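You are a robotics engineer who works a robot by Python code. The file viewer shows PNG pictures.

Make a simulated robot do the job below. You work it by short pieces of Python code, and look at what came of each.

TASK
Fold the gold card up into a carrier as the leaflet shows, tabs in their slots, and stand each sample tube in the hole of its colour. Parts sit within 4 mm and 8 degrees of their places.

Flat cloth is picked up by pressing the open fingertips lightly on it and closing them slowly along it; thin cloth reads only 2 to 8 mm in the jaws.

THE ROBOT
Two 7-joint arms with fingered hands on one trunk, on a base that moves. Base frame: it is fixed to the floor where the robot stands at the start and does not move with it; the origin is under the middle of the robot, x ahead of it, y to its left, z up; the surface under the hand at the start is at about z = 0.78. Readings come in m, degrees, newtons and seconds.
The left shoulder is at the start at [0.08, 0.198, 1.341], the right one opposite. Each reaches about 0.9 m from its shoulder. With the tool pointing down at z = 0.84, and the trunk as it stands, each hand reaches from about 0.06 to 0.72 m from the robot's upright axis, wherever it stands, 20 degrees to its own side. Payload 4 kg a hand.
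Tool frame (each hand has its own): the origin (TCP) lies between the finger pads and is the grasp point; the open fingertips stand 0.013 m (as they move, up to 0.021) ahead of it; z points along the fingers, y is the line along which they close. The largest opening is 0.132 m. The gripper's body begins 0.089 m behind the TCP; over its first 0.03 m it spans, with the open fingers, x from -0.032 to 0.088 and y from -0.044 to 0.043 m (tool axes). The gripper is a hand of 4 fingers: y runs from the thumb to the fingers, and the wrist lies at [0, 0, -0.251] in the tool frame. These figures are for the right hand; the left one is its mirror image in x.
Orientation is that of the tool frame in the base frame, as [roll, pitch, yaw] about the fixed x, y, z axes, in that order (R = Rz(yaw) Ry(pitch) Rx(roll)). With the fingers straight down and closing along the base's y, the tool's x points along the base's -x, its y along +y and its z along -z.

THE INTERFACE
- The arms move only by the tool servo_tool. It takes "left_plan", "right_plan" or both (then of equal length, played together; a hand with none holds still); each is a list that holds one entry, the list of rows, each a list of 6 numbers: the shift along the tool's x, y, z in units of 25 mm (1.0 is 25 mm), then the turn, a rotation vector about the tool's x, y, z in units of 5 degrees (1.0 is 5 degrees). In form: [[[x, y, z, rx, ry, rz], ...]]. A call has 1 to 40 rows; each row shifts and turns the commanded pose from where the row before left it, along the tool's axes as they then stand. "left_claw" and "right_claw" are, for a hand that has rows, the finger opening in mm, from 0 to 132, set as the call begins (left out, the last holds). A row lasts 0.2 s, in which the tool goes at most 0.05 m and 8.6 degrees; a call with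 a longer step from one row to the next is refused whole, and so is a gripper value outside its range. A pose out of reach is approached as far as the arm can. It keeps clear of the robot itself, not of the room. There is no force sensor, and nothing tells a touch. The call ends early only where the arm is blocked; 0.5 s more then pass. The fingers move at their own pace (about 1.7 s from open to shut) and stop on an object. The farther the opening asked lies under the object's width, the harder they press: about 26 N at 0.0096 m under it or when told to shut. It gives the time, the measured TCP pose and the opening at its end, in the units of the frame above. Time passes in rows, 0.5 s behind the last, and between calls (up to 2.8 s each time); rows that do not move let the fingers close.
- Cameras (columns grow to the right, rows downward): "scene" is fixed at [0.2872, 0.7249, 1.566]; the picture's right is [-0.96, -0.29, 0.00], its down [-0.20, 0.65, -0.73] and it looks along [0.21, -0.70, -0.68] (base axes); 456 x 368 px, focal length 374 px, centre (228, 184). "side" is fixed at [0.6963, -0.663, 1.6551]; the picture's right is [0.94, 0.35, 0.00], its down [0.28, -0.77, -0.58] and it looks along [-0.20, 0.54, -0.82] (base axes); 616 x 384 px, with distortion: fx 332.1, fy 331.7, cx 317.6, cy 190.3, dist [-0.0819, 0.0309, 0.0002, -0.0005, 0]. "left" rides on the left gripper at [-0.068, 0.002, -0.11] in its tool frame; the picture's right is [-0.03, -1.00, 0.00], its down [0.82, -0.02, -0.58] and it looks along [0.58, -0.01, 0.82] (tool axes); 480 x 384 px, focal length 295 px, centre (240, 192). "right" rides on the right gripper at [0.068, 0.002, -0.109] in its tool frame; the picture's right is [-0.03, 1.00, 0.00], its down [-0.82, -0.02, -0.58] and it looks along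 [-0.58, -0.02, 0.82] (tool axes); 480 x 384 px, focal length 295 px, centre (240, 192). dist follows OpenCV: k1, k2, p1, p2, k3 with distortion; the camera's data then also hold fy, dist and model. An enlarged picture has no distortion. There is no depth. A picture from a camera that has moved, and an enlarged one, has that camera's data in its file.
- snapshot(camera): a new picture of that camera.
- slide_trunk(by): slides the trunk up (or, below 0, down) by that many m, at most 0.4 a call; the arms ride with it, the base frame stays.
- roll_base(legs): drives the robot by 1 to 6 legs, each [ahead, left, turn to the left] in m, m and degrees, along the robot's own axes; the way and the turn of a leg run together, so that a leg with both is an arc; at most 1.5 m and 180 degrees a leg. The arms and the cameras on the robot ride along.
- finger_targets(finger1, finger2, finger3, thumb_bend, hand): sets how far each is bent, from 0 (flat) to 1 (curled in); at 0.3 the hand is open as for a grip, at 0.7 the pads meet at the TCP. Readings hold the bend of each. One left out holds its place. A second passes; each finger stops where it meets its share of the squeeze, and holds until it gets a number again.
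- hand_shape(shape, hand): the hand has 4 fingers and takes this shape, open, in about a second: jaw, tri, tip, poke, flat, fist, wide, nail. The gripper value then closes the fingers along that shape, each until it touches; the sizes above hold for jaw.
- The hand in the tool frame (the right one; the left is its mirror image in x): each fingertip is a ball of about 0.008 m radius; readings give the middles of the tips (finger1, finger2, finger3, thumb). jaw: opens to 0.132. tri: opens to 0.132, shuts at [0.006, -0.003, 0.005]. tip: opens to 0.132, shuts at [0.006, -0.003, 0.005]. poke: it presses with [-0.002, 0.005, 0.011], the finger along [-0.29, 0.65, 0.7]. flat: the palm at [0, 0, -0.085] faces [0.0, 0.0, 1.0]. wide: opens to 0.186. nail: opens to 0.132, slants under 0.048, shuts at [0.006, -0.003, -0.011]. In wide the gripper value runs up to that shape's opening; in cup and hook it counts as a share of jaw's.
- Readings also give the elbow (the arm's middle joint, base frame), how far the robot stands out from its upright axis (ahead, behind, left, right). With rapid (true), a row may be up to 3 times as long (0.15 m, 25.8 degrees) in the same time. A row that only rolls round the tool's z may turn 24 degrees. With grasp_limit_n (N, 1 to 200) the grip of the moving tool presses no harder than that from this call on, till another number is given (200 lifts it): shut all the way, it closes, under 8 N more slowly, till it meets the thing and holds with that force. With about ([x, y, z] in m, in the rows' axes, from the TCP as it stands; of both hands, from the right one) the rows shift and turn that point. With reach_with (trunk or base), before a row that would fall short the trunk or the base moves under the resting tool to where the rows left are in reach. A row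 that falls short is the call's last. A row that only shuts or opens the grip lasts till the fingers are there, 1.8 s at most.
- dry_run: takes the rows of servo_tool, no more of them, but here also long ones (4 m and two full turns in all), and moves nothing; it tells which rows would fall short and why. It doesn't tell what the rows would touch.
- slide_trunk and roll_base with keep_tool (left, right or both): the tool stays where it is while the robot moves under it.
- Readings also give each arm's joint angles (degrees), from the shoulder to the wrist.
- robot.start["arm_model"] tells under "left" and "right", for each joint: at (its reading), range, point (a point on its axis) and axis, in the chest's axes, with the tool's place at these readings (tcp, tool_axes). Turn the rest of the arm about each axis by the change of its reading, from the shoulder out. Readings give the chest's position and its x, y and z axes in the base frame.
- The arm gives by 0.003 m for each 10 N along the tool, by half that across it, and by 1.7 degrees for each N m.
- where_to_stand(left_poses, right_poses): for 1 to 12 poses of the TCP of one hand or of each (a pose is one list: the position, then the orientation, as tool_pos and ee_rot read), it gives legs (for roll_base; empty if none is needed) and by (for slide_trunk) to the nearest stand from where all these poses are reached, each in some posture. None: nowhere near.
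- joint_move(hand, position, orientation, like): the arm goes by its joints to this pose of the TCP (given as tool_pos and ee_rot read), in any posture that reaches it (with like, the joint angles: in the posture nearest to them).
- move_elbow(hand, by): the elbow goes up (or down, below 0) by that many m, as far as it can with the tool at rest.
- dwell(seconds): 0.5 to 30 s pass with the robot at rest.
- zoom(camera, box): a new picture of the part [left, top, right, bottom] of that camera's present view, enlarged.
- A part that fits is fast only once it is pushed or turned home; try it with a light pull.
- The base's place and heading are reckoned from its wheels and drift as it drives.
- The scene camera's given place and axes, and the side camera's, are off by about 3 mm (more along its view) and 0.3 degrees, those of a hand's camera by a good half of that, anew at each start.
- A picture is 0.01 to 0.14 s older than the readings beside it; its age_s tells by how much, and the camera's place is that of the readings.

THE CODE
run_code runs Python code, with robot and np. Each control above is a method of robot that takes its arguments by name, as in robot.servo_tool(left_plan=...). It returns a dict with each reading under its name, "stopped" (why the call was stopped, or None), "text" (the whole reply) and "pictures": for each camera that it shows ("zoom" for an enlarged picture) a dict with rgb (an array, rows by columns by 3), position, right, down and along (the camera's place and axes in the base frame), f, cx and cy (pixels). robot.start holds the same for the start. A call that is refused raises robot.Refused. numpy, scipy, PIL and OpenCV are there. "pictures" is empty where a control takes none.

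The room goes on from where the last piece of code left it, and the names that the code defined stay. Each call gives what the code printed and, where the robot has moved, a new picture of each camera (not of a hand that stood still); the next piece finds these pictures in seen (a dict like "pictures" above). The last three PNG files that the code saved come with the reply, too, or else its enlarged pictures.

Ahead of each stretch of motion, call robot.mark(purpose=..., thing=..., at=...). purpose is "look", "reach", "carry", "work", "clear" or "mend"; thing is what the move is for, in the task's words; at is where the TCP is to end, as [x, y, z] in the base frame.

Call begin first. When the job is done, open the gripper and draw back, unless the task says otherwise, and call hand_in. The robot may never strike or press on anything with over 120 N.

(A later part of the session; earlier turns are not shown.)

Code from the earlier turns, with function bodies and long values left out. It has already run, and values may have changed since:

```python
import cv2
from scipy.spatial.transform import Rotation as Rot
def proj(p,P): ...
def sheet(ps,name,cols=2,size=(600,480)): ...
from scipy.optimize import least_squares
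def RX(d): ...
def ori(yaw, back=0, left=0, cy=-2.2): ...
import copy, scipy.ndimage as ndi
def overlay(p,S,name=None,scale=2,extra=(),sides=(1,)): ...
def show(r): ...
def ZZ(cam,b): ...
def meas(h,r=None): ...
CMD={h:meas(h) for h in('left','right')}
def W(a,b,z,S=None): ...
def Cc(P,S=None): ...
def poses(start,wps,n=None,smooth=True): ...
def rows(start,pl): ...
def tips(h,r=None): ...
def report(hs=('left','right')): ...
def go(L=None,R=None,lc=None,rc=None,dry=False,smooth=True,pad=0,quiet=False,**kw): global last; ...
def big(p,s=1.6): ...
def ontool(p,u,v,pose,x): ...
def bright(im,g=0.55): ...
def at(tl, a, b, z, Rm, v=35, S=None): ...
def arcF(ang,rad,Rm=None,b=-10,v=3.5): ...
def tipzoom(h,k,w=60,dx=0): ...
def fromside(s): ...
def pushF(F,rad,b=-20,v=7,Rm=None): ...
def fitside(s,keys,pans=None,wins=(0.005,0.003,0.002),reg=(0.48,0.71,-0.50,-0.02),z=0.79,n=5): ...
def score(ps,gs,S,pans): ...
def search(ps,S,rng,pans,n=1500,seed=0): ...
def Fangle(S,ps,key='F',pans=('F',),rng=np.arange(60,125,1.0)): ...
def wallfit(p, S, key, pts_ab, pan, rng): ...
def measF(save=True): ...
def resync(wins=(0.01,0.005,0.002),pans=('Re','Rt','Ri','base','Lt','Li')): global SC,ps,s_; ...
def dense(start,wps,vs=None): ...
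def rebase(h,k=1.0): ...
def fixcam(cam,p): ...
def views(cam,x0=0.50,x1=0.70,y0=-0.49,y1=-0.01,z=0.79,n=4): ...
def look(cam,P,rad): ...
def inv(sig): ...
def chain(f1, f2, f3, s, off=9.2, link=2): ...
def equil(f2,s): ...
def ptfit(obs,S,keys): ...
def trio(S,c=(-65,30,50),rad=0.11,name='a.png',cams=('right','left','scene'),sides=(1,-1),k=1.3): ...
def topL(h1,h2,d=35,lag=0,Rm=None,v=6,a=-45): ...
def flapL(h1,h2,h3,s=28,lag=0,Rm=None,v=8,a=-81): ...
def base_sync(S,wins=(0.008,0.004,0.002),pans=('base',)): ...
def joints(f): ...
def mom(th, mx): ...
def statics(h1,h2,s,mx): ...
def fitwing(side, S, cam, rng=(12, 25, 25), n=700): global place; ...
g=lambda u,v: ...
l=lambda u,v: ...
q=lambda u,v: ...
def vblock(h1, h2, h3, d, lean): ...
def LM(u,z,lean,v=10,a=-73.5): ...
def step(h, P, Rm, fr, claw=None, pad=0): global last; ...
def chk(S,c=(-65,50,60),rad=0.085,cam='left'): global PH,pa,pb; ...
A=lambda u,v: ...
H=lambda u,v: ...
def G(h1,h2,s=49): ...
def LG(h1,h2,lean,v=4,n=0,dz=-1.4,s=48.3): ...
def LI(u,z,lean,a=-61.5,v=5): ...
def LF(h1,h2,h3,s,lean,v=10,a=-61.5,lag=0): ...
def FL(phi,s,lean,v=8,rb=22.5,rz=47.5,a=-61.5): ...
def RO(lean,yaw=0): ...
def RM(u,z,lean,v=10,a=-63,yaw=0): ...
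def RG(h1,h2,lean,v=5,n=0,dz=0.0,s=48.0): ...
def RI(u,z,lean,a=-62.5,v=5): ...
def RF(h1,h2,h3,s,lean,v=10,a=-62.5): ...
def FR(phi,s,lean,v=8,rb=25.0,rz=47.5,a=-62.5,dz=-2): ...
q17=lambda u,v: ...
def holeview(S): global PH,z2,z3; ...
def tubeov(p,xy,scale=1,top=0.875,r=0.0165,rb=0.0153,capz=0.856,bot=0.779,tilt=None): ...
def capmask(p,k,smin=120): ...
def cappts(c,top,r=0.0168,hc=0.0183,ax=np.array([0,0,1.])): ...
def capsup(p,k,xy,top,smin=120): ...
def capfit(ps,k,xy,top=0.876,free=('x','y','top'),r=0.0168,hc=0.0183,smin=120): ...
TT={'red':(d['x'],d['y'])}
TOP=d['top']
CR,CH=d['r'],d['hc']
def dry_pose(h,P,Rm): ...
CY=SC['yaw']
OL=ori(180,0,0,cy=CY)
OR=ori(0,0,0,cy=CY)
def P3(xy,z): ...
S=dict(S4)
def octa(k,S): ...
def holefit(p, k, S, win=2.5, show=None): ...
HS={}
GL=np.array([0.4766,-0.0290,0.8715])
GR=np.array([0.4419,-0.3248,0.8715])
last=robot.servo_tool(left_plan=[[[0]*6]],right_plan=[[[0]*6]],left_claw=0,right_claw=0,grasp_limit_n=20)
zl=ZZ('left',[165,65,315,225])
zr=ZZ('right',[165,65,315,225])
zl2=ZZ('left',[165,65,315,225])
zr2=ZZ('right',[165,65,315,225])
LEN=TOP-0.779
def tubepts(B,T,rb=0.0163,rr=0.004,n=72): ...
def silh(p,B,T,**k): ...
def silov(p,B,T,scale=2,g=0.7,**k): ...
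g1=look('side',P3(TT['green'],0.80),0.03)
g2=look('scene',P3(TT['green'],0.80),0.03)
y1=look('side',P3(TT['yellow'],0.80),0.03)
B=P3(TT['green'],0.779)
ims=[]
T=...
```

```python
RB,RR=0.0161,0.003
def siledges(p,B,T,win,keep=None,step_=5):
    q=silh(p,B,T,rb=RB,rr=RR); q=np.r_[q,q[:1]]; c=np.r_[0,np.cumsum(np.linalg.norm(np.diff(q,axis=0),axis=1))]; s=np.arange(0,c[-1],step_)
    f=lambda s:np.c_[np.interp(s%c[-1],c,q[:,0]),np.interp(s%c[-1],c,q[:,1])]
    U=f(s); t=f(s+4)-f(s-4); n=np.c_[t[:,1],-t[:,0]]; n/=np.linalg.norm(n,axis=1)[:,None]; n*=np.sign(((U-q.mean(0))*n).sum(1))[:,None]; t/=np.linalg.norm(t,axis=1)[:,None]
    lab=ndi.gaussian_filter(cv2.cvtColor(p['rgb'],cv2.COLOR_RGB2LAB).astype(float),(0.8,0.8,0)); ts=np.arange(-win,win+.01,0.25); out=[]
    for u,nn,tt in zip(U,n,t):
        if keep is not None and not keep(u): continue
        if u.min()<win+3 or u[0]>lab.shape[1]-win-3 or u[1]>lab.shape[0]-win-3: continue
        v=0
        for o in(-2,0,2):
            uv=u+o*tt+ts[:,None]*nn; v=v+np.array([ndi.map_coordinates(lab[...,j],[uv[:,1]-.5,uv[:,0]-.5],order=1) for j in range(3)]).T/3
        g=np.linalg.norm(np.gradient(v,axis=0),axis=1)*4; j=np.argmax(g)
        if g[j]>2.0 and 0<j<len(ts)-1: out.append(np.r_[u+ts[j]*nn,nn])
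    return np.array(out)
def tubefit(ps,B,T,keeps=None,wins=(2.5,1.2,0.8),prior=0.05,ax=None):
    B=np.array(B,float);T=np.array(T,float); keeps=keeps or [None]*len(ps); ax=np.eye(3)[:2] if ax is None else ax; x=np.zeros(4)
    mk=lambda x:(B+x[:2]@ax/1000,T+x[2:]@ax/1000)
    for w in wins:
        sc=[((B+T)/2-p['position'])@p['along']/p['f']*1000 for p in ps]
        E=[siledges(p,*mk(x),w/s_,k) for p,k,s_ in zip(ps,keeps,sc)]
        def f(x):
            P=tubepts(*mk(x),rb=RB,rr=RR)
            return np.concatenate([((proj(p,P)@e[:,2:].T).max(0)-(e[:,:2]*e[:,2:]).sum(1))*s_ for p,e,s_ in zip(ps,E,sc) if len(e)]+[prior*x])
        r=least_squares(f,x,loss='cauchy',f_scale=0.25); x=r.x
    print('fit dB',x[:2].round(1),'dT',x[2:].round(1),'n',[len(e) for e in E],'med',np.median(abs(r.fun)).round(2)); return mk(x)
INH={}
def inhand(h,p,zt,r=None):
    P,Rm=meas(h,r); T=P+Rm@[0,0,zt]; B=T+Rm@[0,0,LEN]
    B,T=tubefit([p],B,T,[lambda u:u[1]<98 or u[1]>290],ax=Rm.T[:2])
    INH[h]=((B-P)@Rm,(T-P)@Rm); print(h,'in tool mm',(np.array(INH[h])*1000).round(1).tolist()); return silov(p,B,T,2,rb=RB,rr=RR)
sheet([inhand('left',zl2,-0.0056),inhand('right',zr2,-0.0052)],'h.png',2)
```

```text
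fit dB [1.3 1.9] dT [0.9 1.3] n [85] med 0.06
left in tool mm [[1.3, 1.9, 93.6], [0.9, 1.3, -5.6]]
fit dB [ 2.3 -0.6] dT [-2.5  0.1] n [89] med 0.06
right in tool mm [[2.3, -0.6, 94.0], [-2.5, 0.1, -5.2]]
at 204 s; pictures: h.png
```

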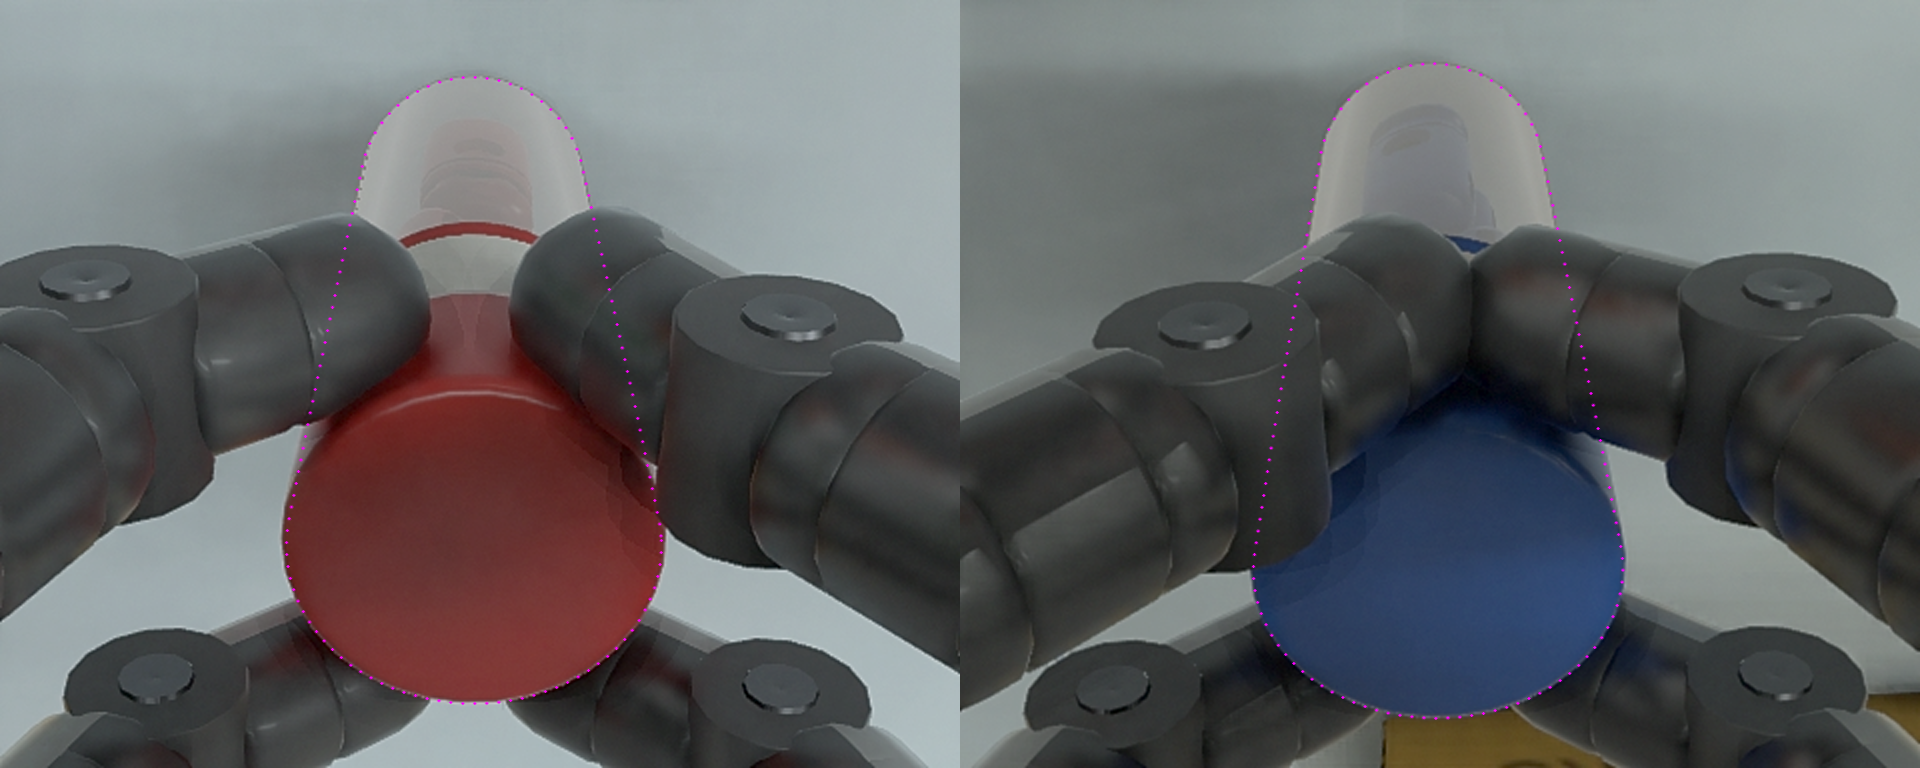

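```python
HR=HS['red']+[0,-0.0006,0]
PLh=P3(HR[:2]+[-0.0008,0.0030],0.926)
OR2=ori(0,2.2,0,cy=CY)
robot.mark(purpose='carry',thing='red sample tube (blue follows)',at=PLh.tolist())
go(L=[(P3(GL[:2]+[0.015,-0.012],0.925),OL,25),(P3(GL[:2]*0.4+PLh[:2]*0.6,0.948),OL,36),(P3(PLh[:2]+[-0.008,0.008],0.938),OL,30),(PLh,OL,10)],
   R=[(P3(GR[:2]+[0.008,-0.002],0.92),OR,20),(np.array([0.495,-0.335,0.945]),OR2,20)])
P,Rm=meas('left'); B=P+Rm@INH['left'][0]; T=P+Rm@INH['left'][1]; print('B',B.round(4),'T',T.round(4),'hole',HR.round(4))
zl=ZZ('left',[165,45,315,165]); s1=look('side',HR+[0,0,0.012],0.04); s2=look('scene',HR+[0,0,0.012],0.04)
def both(p,B,T,k,sc=1.5,sh=np.zeros(3)):
    im=silov(p,B,T,sc,rb=RB,rr=RR)
    cv2.polylines(im,[((proj(p,octa(k,S)+sh)*sc-.5)*16).astype(np.int32)],True,(0,255,255),1,cv2.LINE_AA,4); return im
sheet([both(s1,B,T,'red'),both(s2,B,T,'red'),both(zl,B,T,'red')],'g.png',2)
```

```text
rows 12 t 207.0
left pos [ 0.6438 -0.1958  0.9271] err mm [ 1.  -3.4  1.1] rot err [ 0.5  0.5 -0.1] w 0.0085 q [-16.0, 23.0, 34.0, 56.0, 116.0, 152.0, 45.0]
    tips(card mm) [[-49.9, 39.2, 146.1], [-14.0, 39.9, 145.9], [-13.7, 59.3, 145.3], [-53.7, 57.8, 146.6]]
right pos [ 0.4947 -0.3338  0.9456] err mm [-0.3  1.2  0.6] rot err [-0.1 -0.1 -0.2] w 0.0064 q [-19.0, -26.0, 76.0, 70.0, 105.0, 164.0, 32.0]
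    tips(card mm) [[-207.8, -67.5, 164.6], [-171.9, -63.6, 164.9], [-173.5, -89.9, 163.9], [-210.6, -78.2, 163.9]]
B [ 0.6443 -0.1969  0.8335] T [ 0.6449 -0.1971  0.9327] hole [ 0.6436 -0.1954  0.8276]
at 207 s; pictures: scene, right, left, side, g.png
```

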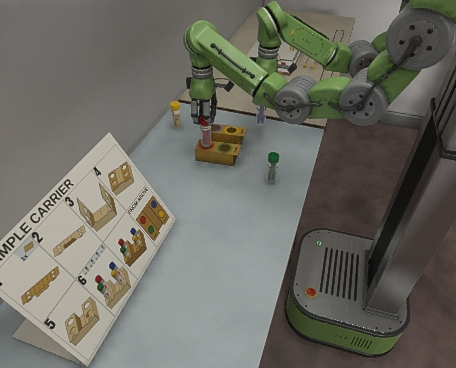

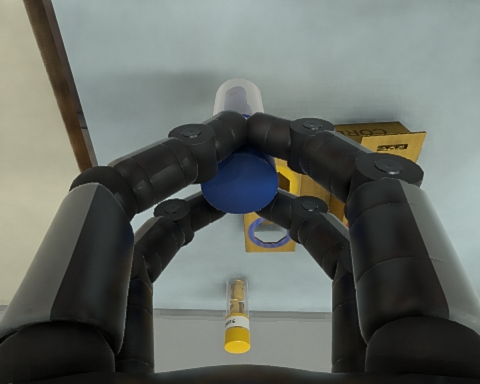

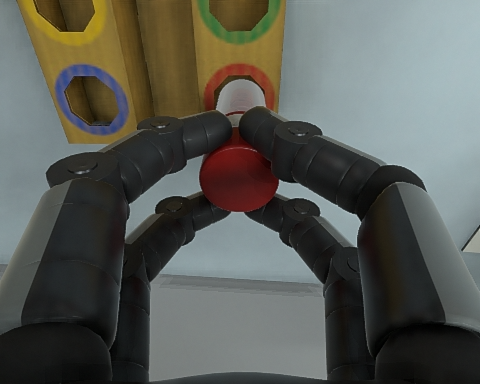

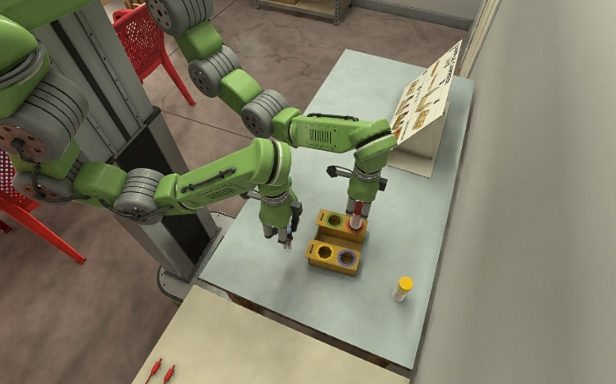

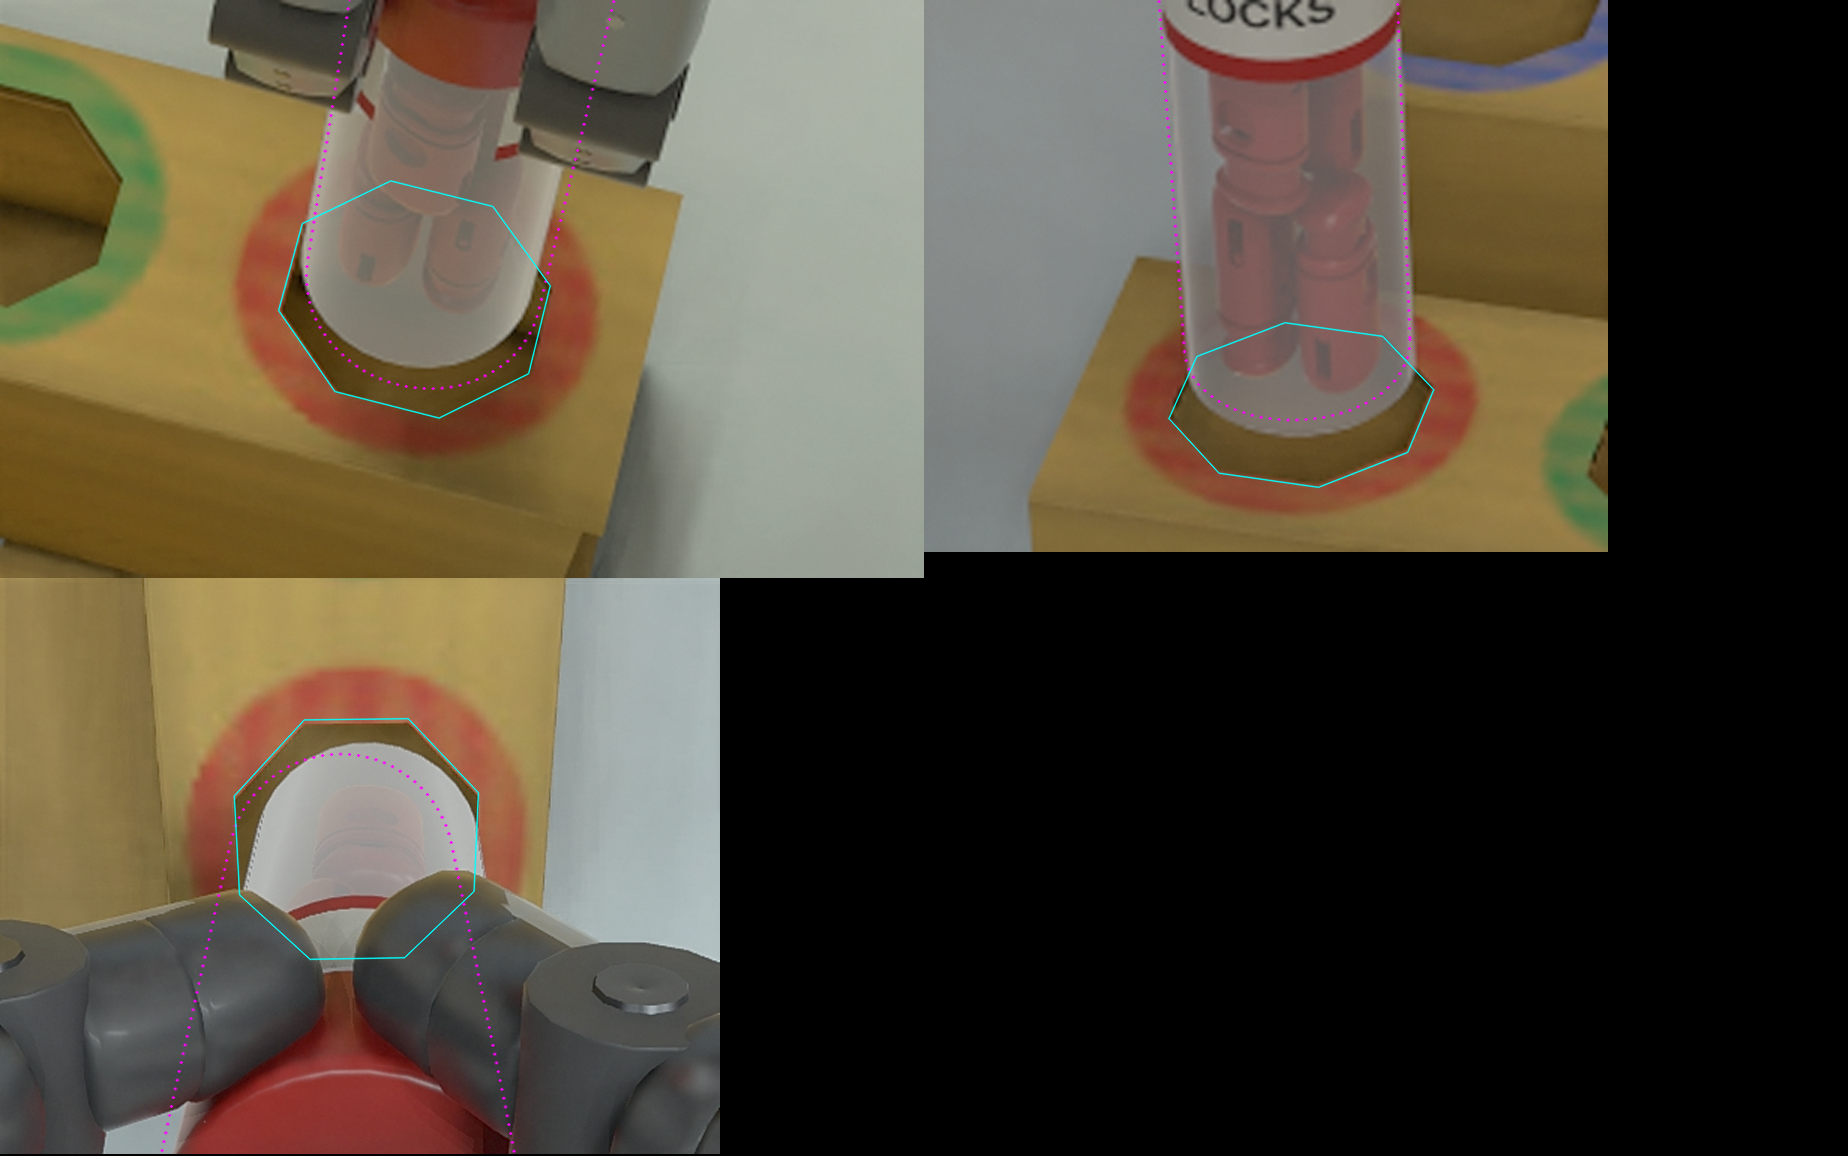

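```python
zl2=ZZ('left',[165,65,315,225])
P,Rm=meas('left')
T0=P+Rm@[0,0,-0.0056]; B0=T0+Rm@[-0.001,-0.002,LEN]
Bh,Th=tubefit([zl2],B0,T0,[lambda u:u[1]<92 or u[1]>290],ax=Rm.T[:2]); print('hand',Bh.round(4),Th.round(4))
s1=look('side',HR+[0,0,0.03],0.05); s2=look('scene',HR+[0,0,0.04],0.06)
k1=lambda u,v=proj(s1,Bh+[0,0,0.035])[1]:u[1]>v
k2=lambda u,v=proj(s2,Bh+[0,0,0.07])[1]:u[1]>v
Be,Te=tubefit([s1,s2],Bh,Th,[k1,k2]); print('ext',Be.round(4),Te.round(4))
sheet([both(s1,Be,Te,'red'),both(s2,Be,Te,'red'),both(zl2,Bh,Th,'red')],'g.png',2)
zg=ZZ('left',[40,40,160,160]); holefit(zg,'blue',S)
zg=ZZ('left',[170,0,310,110]); holefit(zg,'green',S)
print(HS)
```

```text
fit dB [0.6 0.2] dT [ 0.5 -0.2] n [84] med 0.02
hand [ 0.6424 -0.1932  0.8336] [ 0.6444 -0.1956  0.9327]
fit dB [ 0.2 -0.8] dT [ 0.  -0.2] n [64, 93] med 0.15
ext [ 0.6427 -0.194   0.8336] [ 0.6444 -0.1958  0.9327]
blue centre [ 0.6514 -0.2985  0.8272] shift [ 0.8 -0.5] grow 0.01 n 24 med 0.09
green centre [ 0.5823 -0.1991  0.8276] shift [0.4 0. ] grow 0.13 n 11 med 0.01
{'red': array([ 0.64355519, -0.1948397 ,  0.82759808]), 'green': array([ 0.58227339, -0.19907746,  0.82759808]), 'blue': array([ 0.65104894, -0.29792423,  0.8271637 ]), 'yellow': array([ 0.58958061, -0.30222834,  0.8271637 ])}
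at 207 s; pictures: g.png
```

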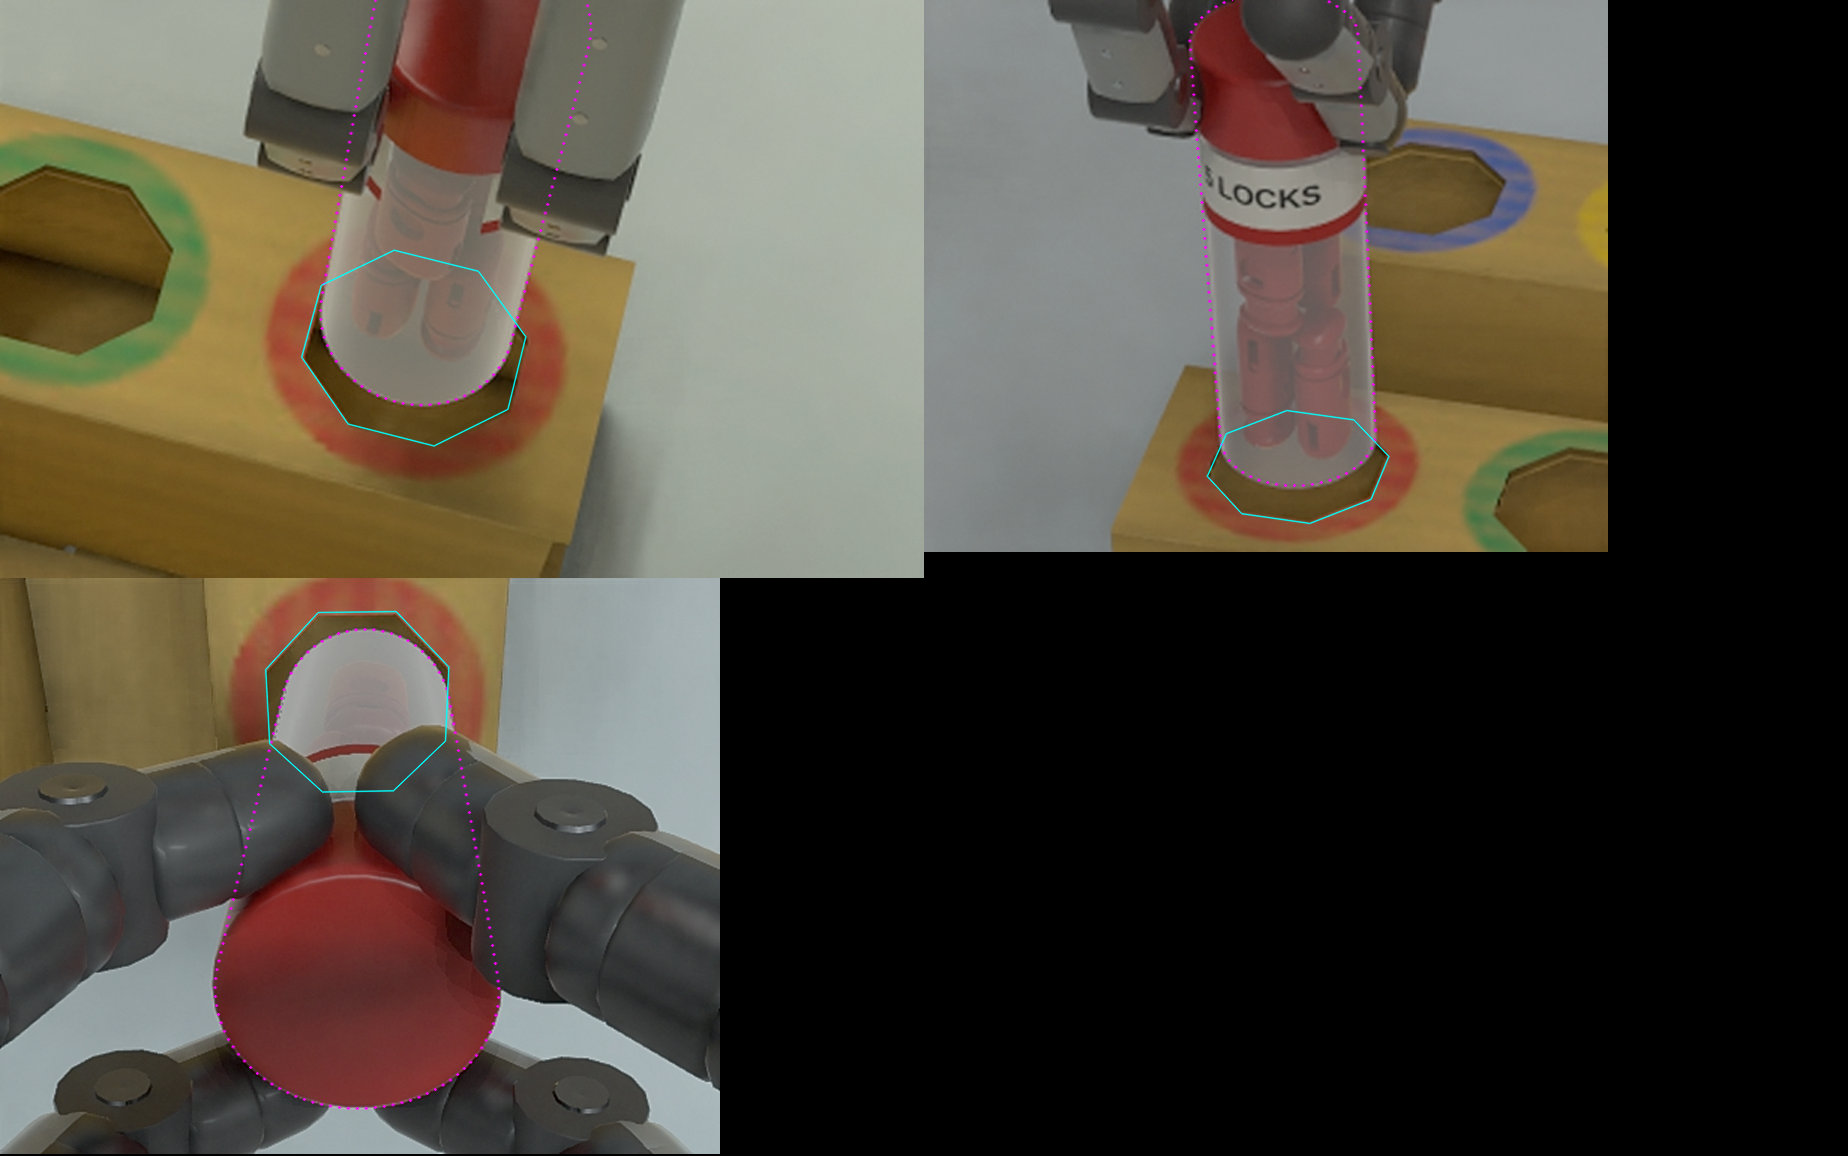

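```python
def aligned(h,B,T,H):
    # commanded pose that stands the measured tube upright over H, at the same height
    a=(T-B)/np.linalg.norm(T-B); rv=np.cross(a,[0,0,1]); Q=Rot.from_rotvec(rv).as_matrix(); P,Rm=meas(h)
    Pn=P3(H[:2],B[2])+Q@(P-B); print('turn',np.degrees(rv).round(1),'shift',((Pn-P)*1000).round(1))
    return CMD[h][0]+Pn-P,Q@CMD[h][1]
Bm=0.6*Bh+0.4*Be; Tm=(Th+Te)/2
PA,RA=aligned('left',Bm,Tm,HS['red']+[0,-0.0001,0])
robot.mark(purpose='carry',thing='red sample tube',at=(PA+[0,0,-0.052]).tolist())
go(L=[(PA+[0,0,-0.002],RA,3,2),(PA+[0,0,-0.014],RA,5)])
def hovercheck(h,k,Bg,Tg,H,ext=True):
    z=ZZ(h,[165,65,315,225]); P,Rm=meas(h)
    Bh,Th=tubefit([z],Bg,Tg,[lambda u:u[1]<92 or u[1]>290],ax=Rm.T[:2]); print('hand',Bh.round(4),Th.round(4),'hole',np.round(H,4))
    s1=look('side',H+[0,0,0.03],0.05); s2=look('scene',H+[0,0,0.04],0.06)
    sheet([both(s1,Bh,Th,k),both(s2,Bh,Th,k),both(z,Bh,Th,k)],'g.png',2); return Bh,Th,s1,s2
dz=meas('left')[0][2]-P[2]
Bh,Th,s1,s2=hovercheck('left','red',P3(HR,Bm[2]+dz),P3(HR,Tm[2]+dz),HS['red'])
```

```text
turn [-1.2 -1.1  0. ] shift [-0.7  0.6  0. ]
rows 7 t 208.6
left pos [ 0.6428 -0.1925  0.9122] err mm [ 0.8 -0.7  0.2] rot err [ 0.7  0.2 -0.1] w 0.0085 q [-15.0, 22.0, 31.0, 61.0, 120.0, 148.0, 48.0]
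    tips(card mm) [[-50.6, 42.5, 131.1], [-15.1, 42.7, 130.4], [-14.3, 62.6, 130.7], [-54.4, 61.1, 131.1]]
fit dB [-1.8 -2.8] dT [-1.9 -2.7] n [84] med 0.05
hand [ 0.6416 -0.1927  0.8186] [ 0.6416 -0.1928  0.9177] hole [ 0.6436 -0.1948  0.8276]
at 209 s; pictures: scene, left, side, g.png
```

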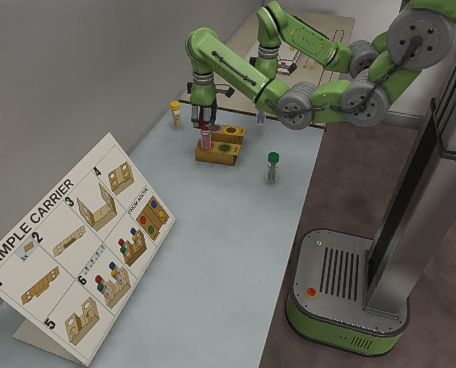

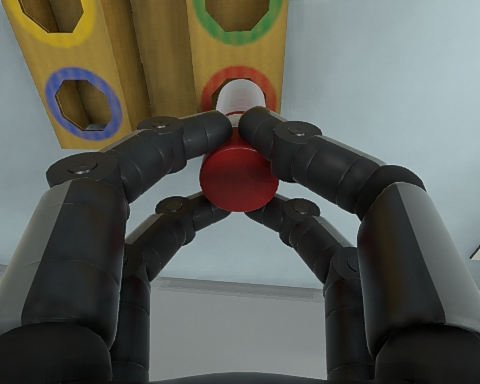

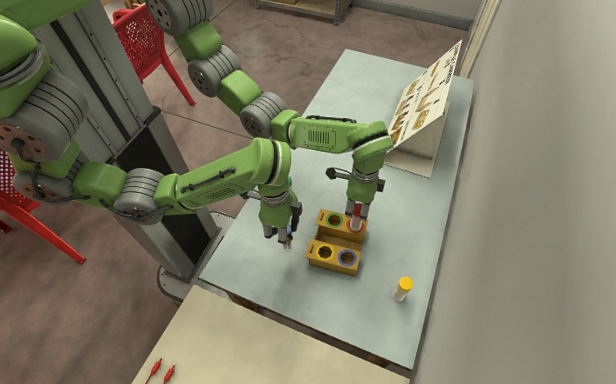

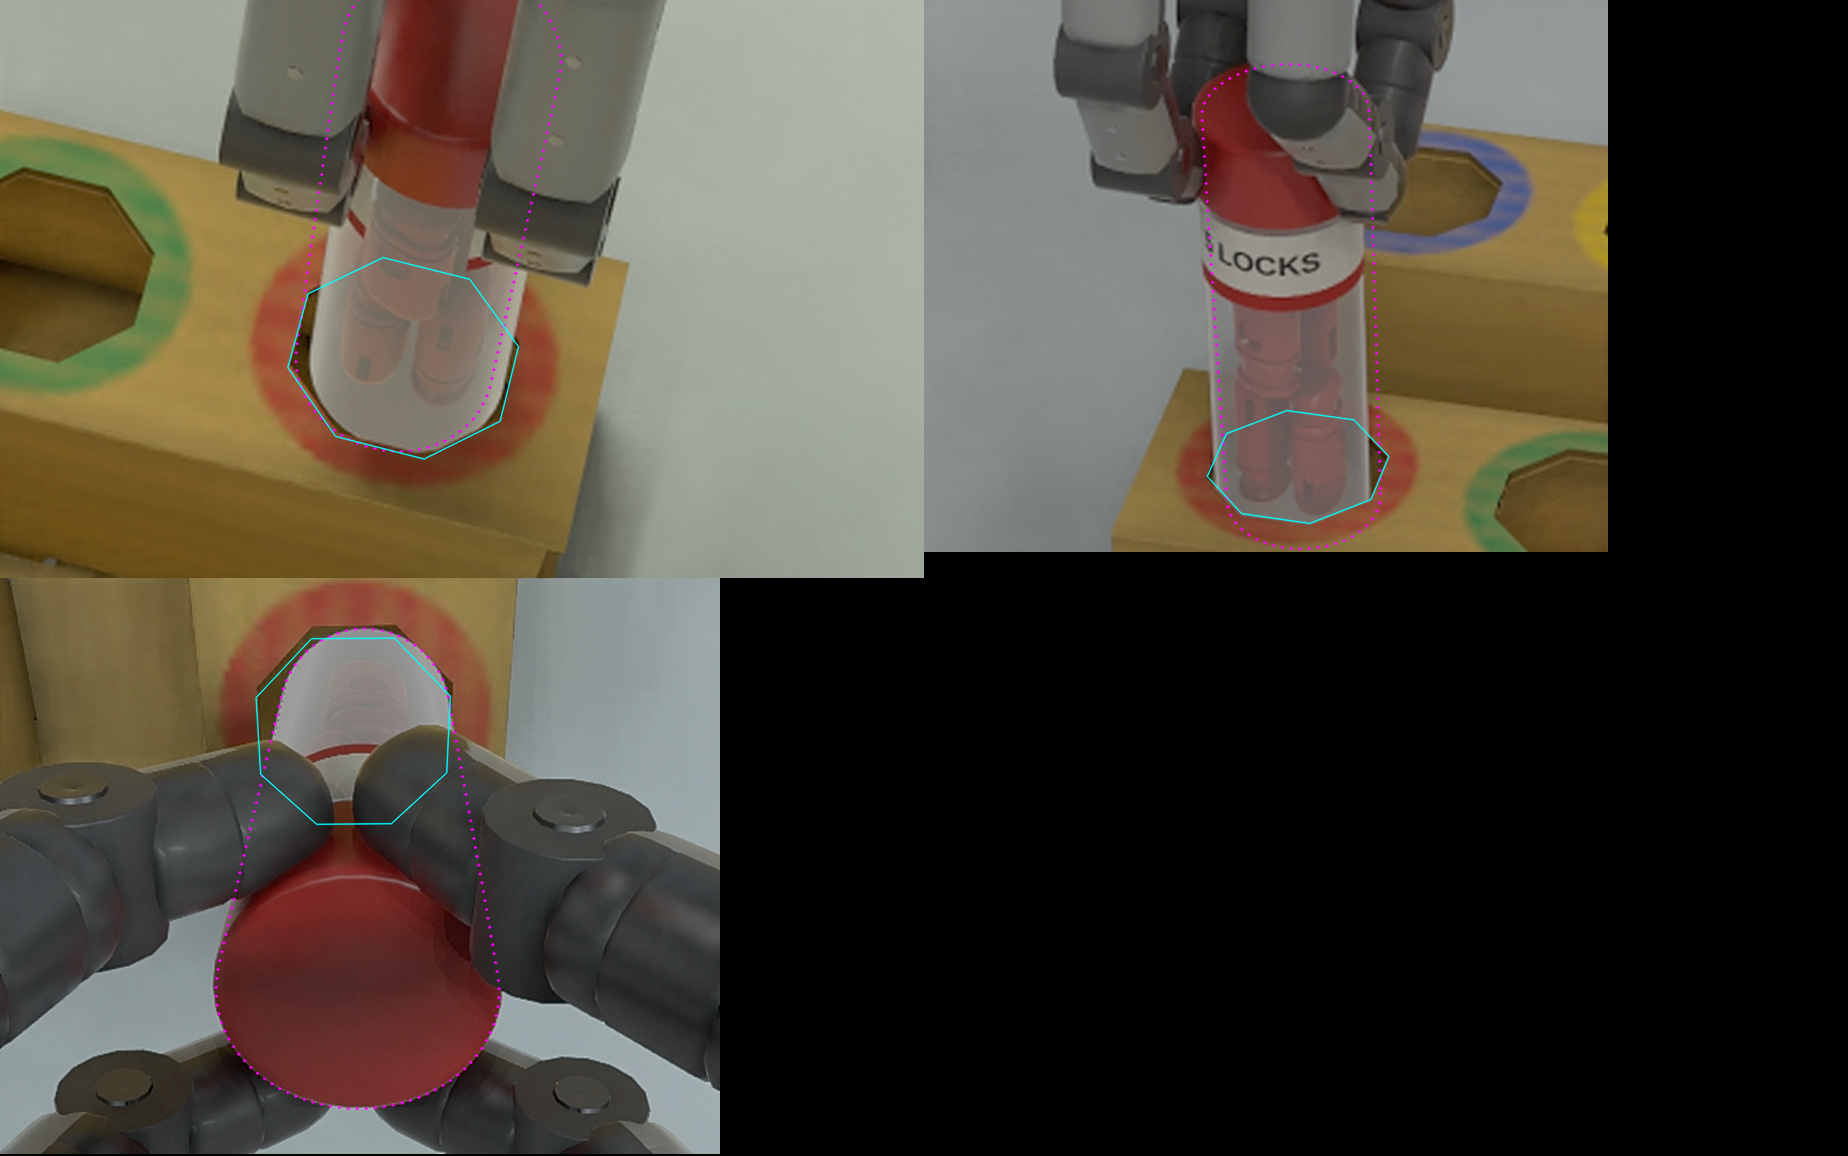

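```python
P1=CMD['left'][0]+[-0.0004,-0.0012,0]
go(L=[(P3(P1,0.902),RA,8),(P3(P1,0.880),RA,11),(P3(P1,0.8738),RA,4)])
Bh,Th,s1,s2=hovercheck('left','red',P3(HR,0.7813),P3(HR,0.7813+LEN),HS['red'])
```

```text
rows 7 t 210.4
left pos [ 0.642  -0.1948  0.8748] err mm [ 0.4 -1.8  1. ] rot err [ 0.7  0.2 -0.1] w 0.0085 q [-15.0, 23.0, 24.0, 62.0, 128.0, 138.0, 55.0]
    tips(card mm) [[-51.6, 41.2, 92.6], [-16.1, 40.5, 93.0], [-15.3, 60.3, 93.3], [-55.4, 58.8, 93.7]]
fit dB [1.9 0.5] dT [-2.5 -2.9] n [64] med 0.11
hand [ 0.6455 -0.1958  0.7813] [ 0.6409 -0.1926  0.8804] hole [ 0.6436 -0.1948  0.8276]
at 210 s; pictures: scene, left, side, g.png
```

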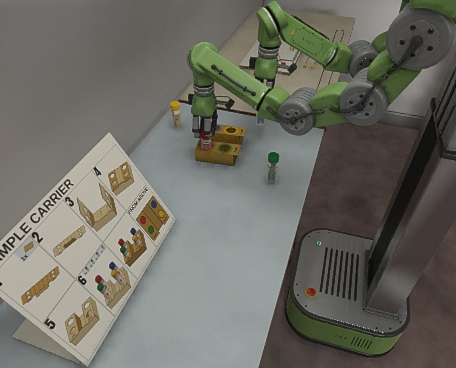

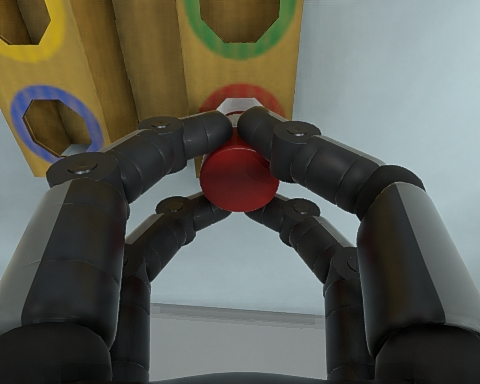

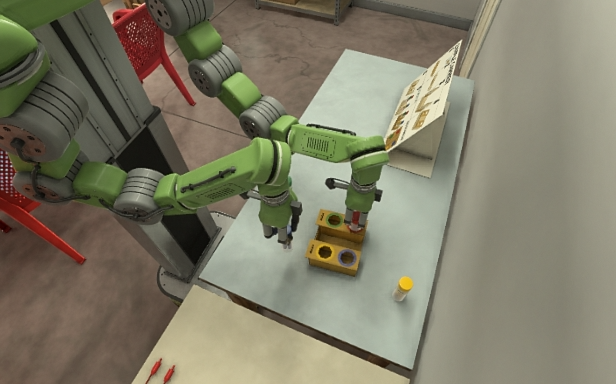

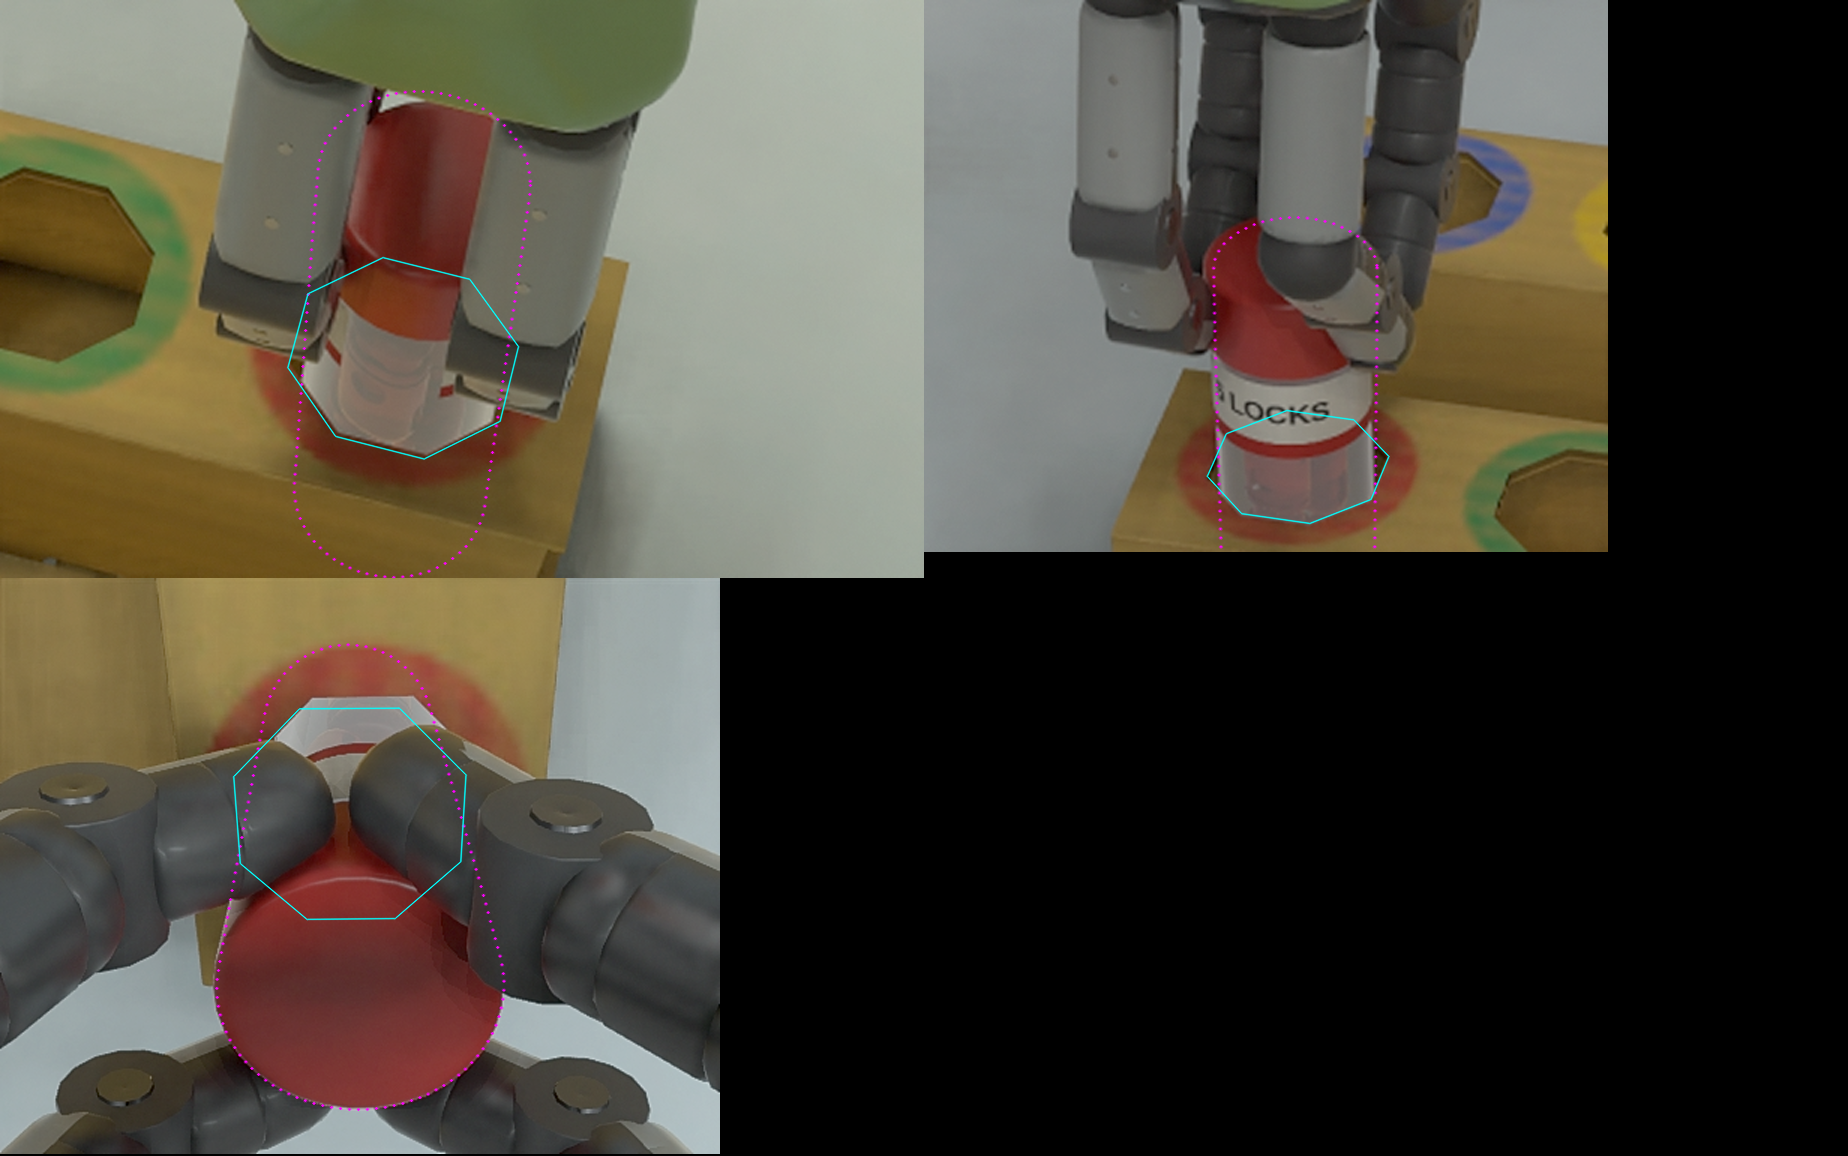

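```python
zr2=ZZ('right',[165,65,315,225]); im=inhand('right',zr2,-0.0052)
P,Rm=meas('right'); Bh=P+Rm@INH['right'][0]; Th=P+Rm@INH['right'][1]; print(Bh.round(4),Th.round(4))
s1=look('side',Bh+[0,0,0.03],0.05); s2=look('scene',Bh+[0,0,0.04],0.06)
sheet([silov(s1,Bh,Th,1.5),silov(s2,Bh,Th,1.5),im[::2,::2]],'g.png',2)
PG=P3(np.array(TT['green'])+[0.0,0.0012],0.912)
WL=[(CMD['left'][0]+[0,0,0.0001],RA,1,3),(P3(CMD['left'][0]+[-0.002,0,0],0.915),RA,20),(np.array([0.54,-0.17,0.935]),OL,40),(PG+[0.012,0,0.008],OL,40),(PG,OL,12)]
go(L=WL+[(P3(PG,0.8715),OL,15)],dry=True)
```

```text
fit dB [ 2.5 -1.6] dT [-2.3 -1.1] n [89] med 0.07
right in tool mm [[2.5, -1.6, 94.0], [-2.3, -1.1, -5.2]]
[ 0.4963 -0.3353  0.8517] [ 0.4966 -0.3347  0.951 ]
17 every row is in reach
left fingertips at the last pose, as now bent (base frame): [[0.395, -0.159, 0.868], [0.431, -0.156, 0.868], [0.43, -0.137, 0.868], [0.391, -0.142, 0.87]]
at 210 s; pictures: scene, side, g.png
```

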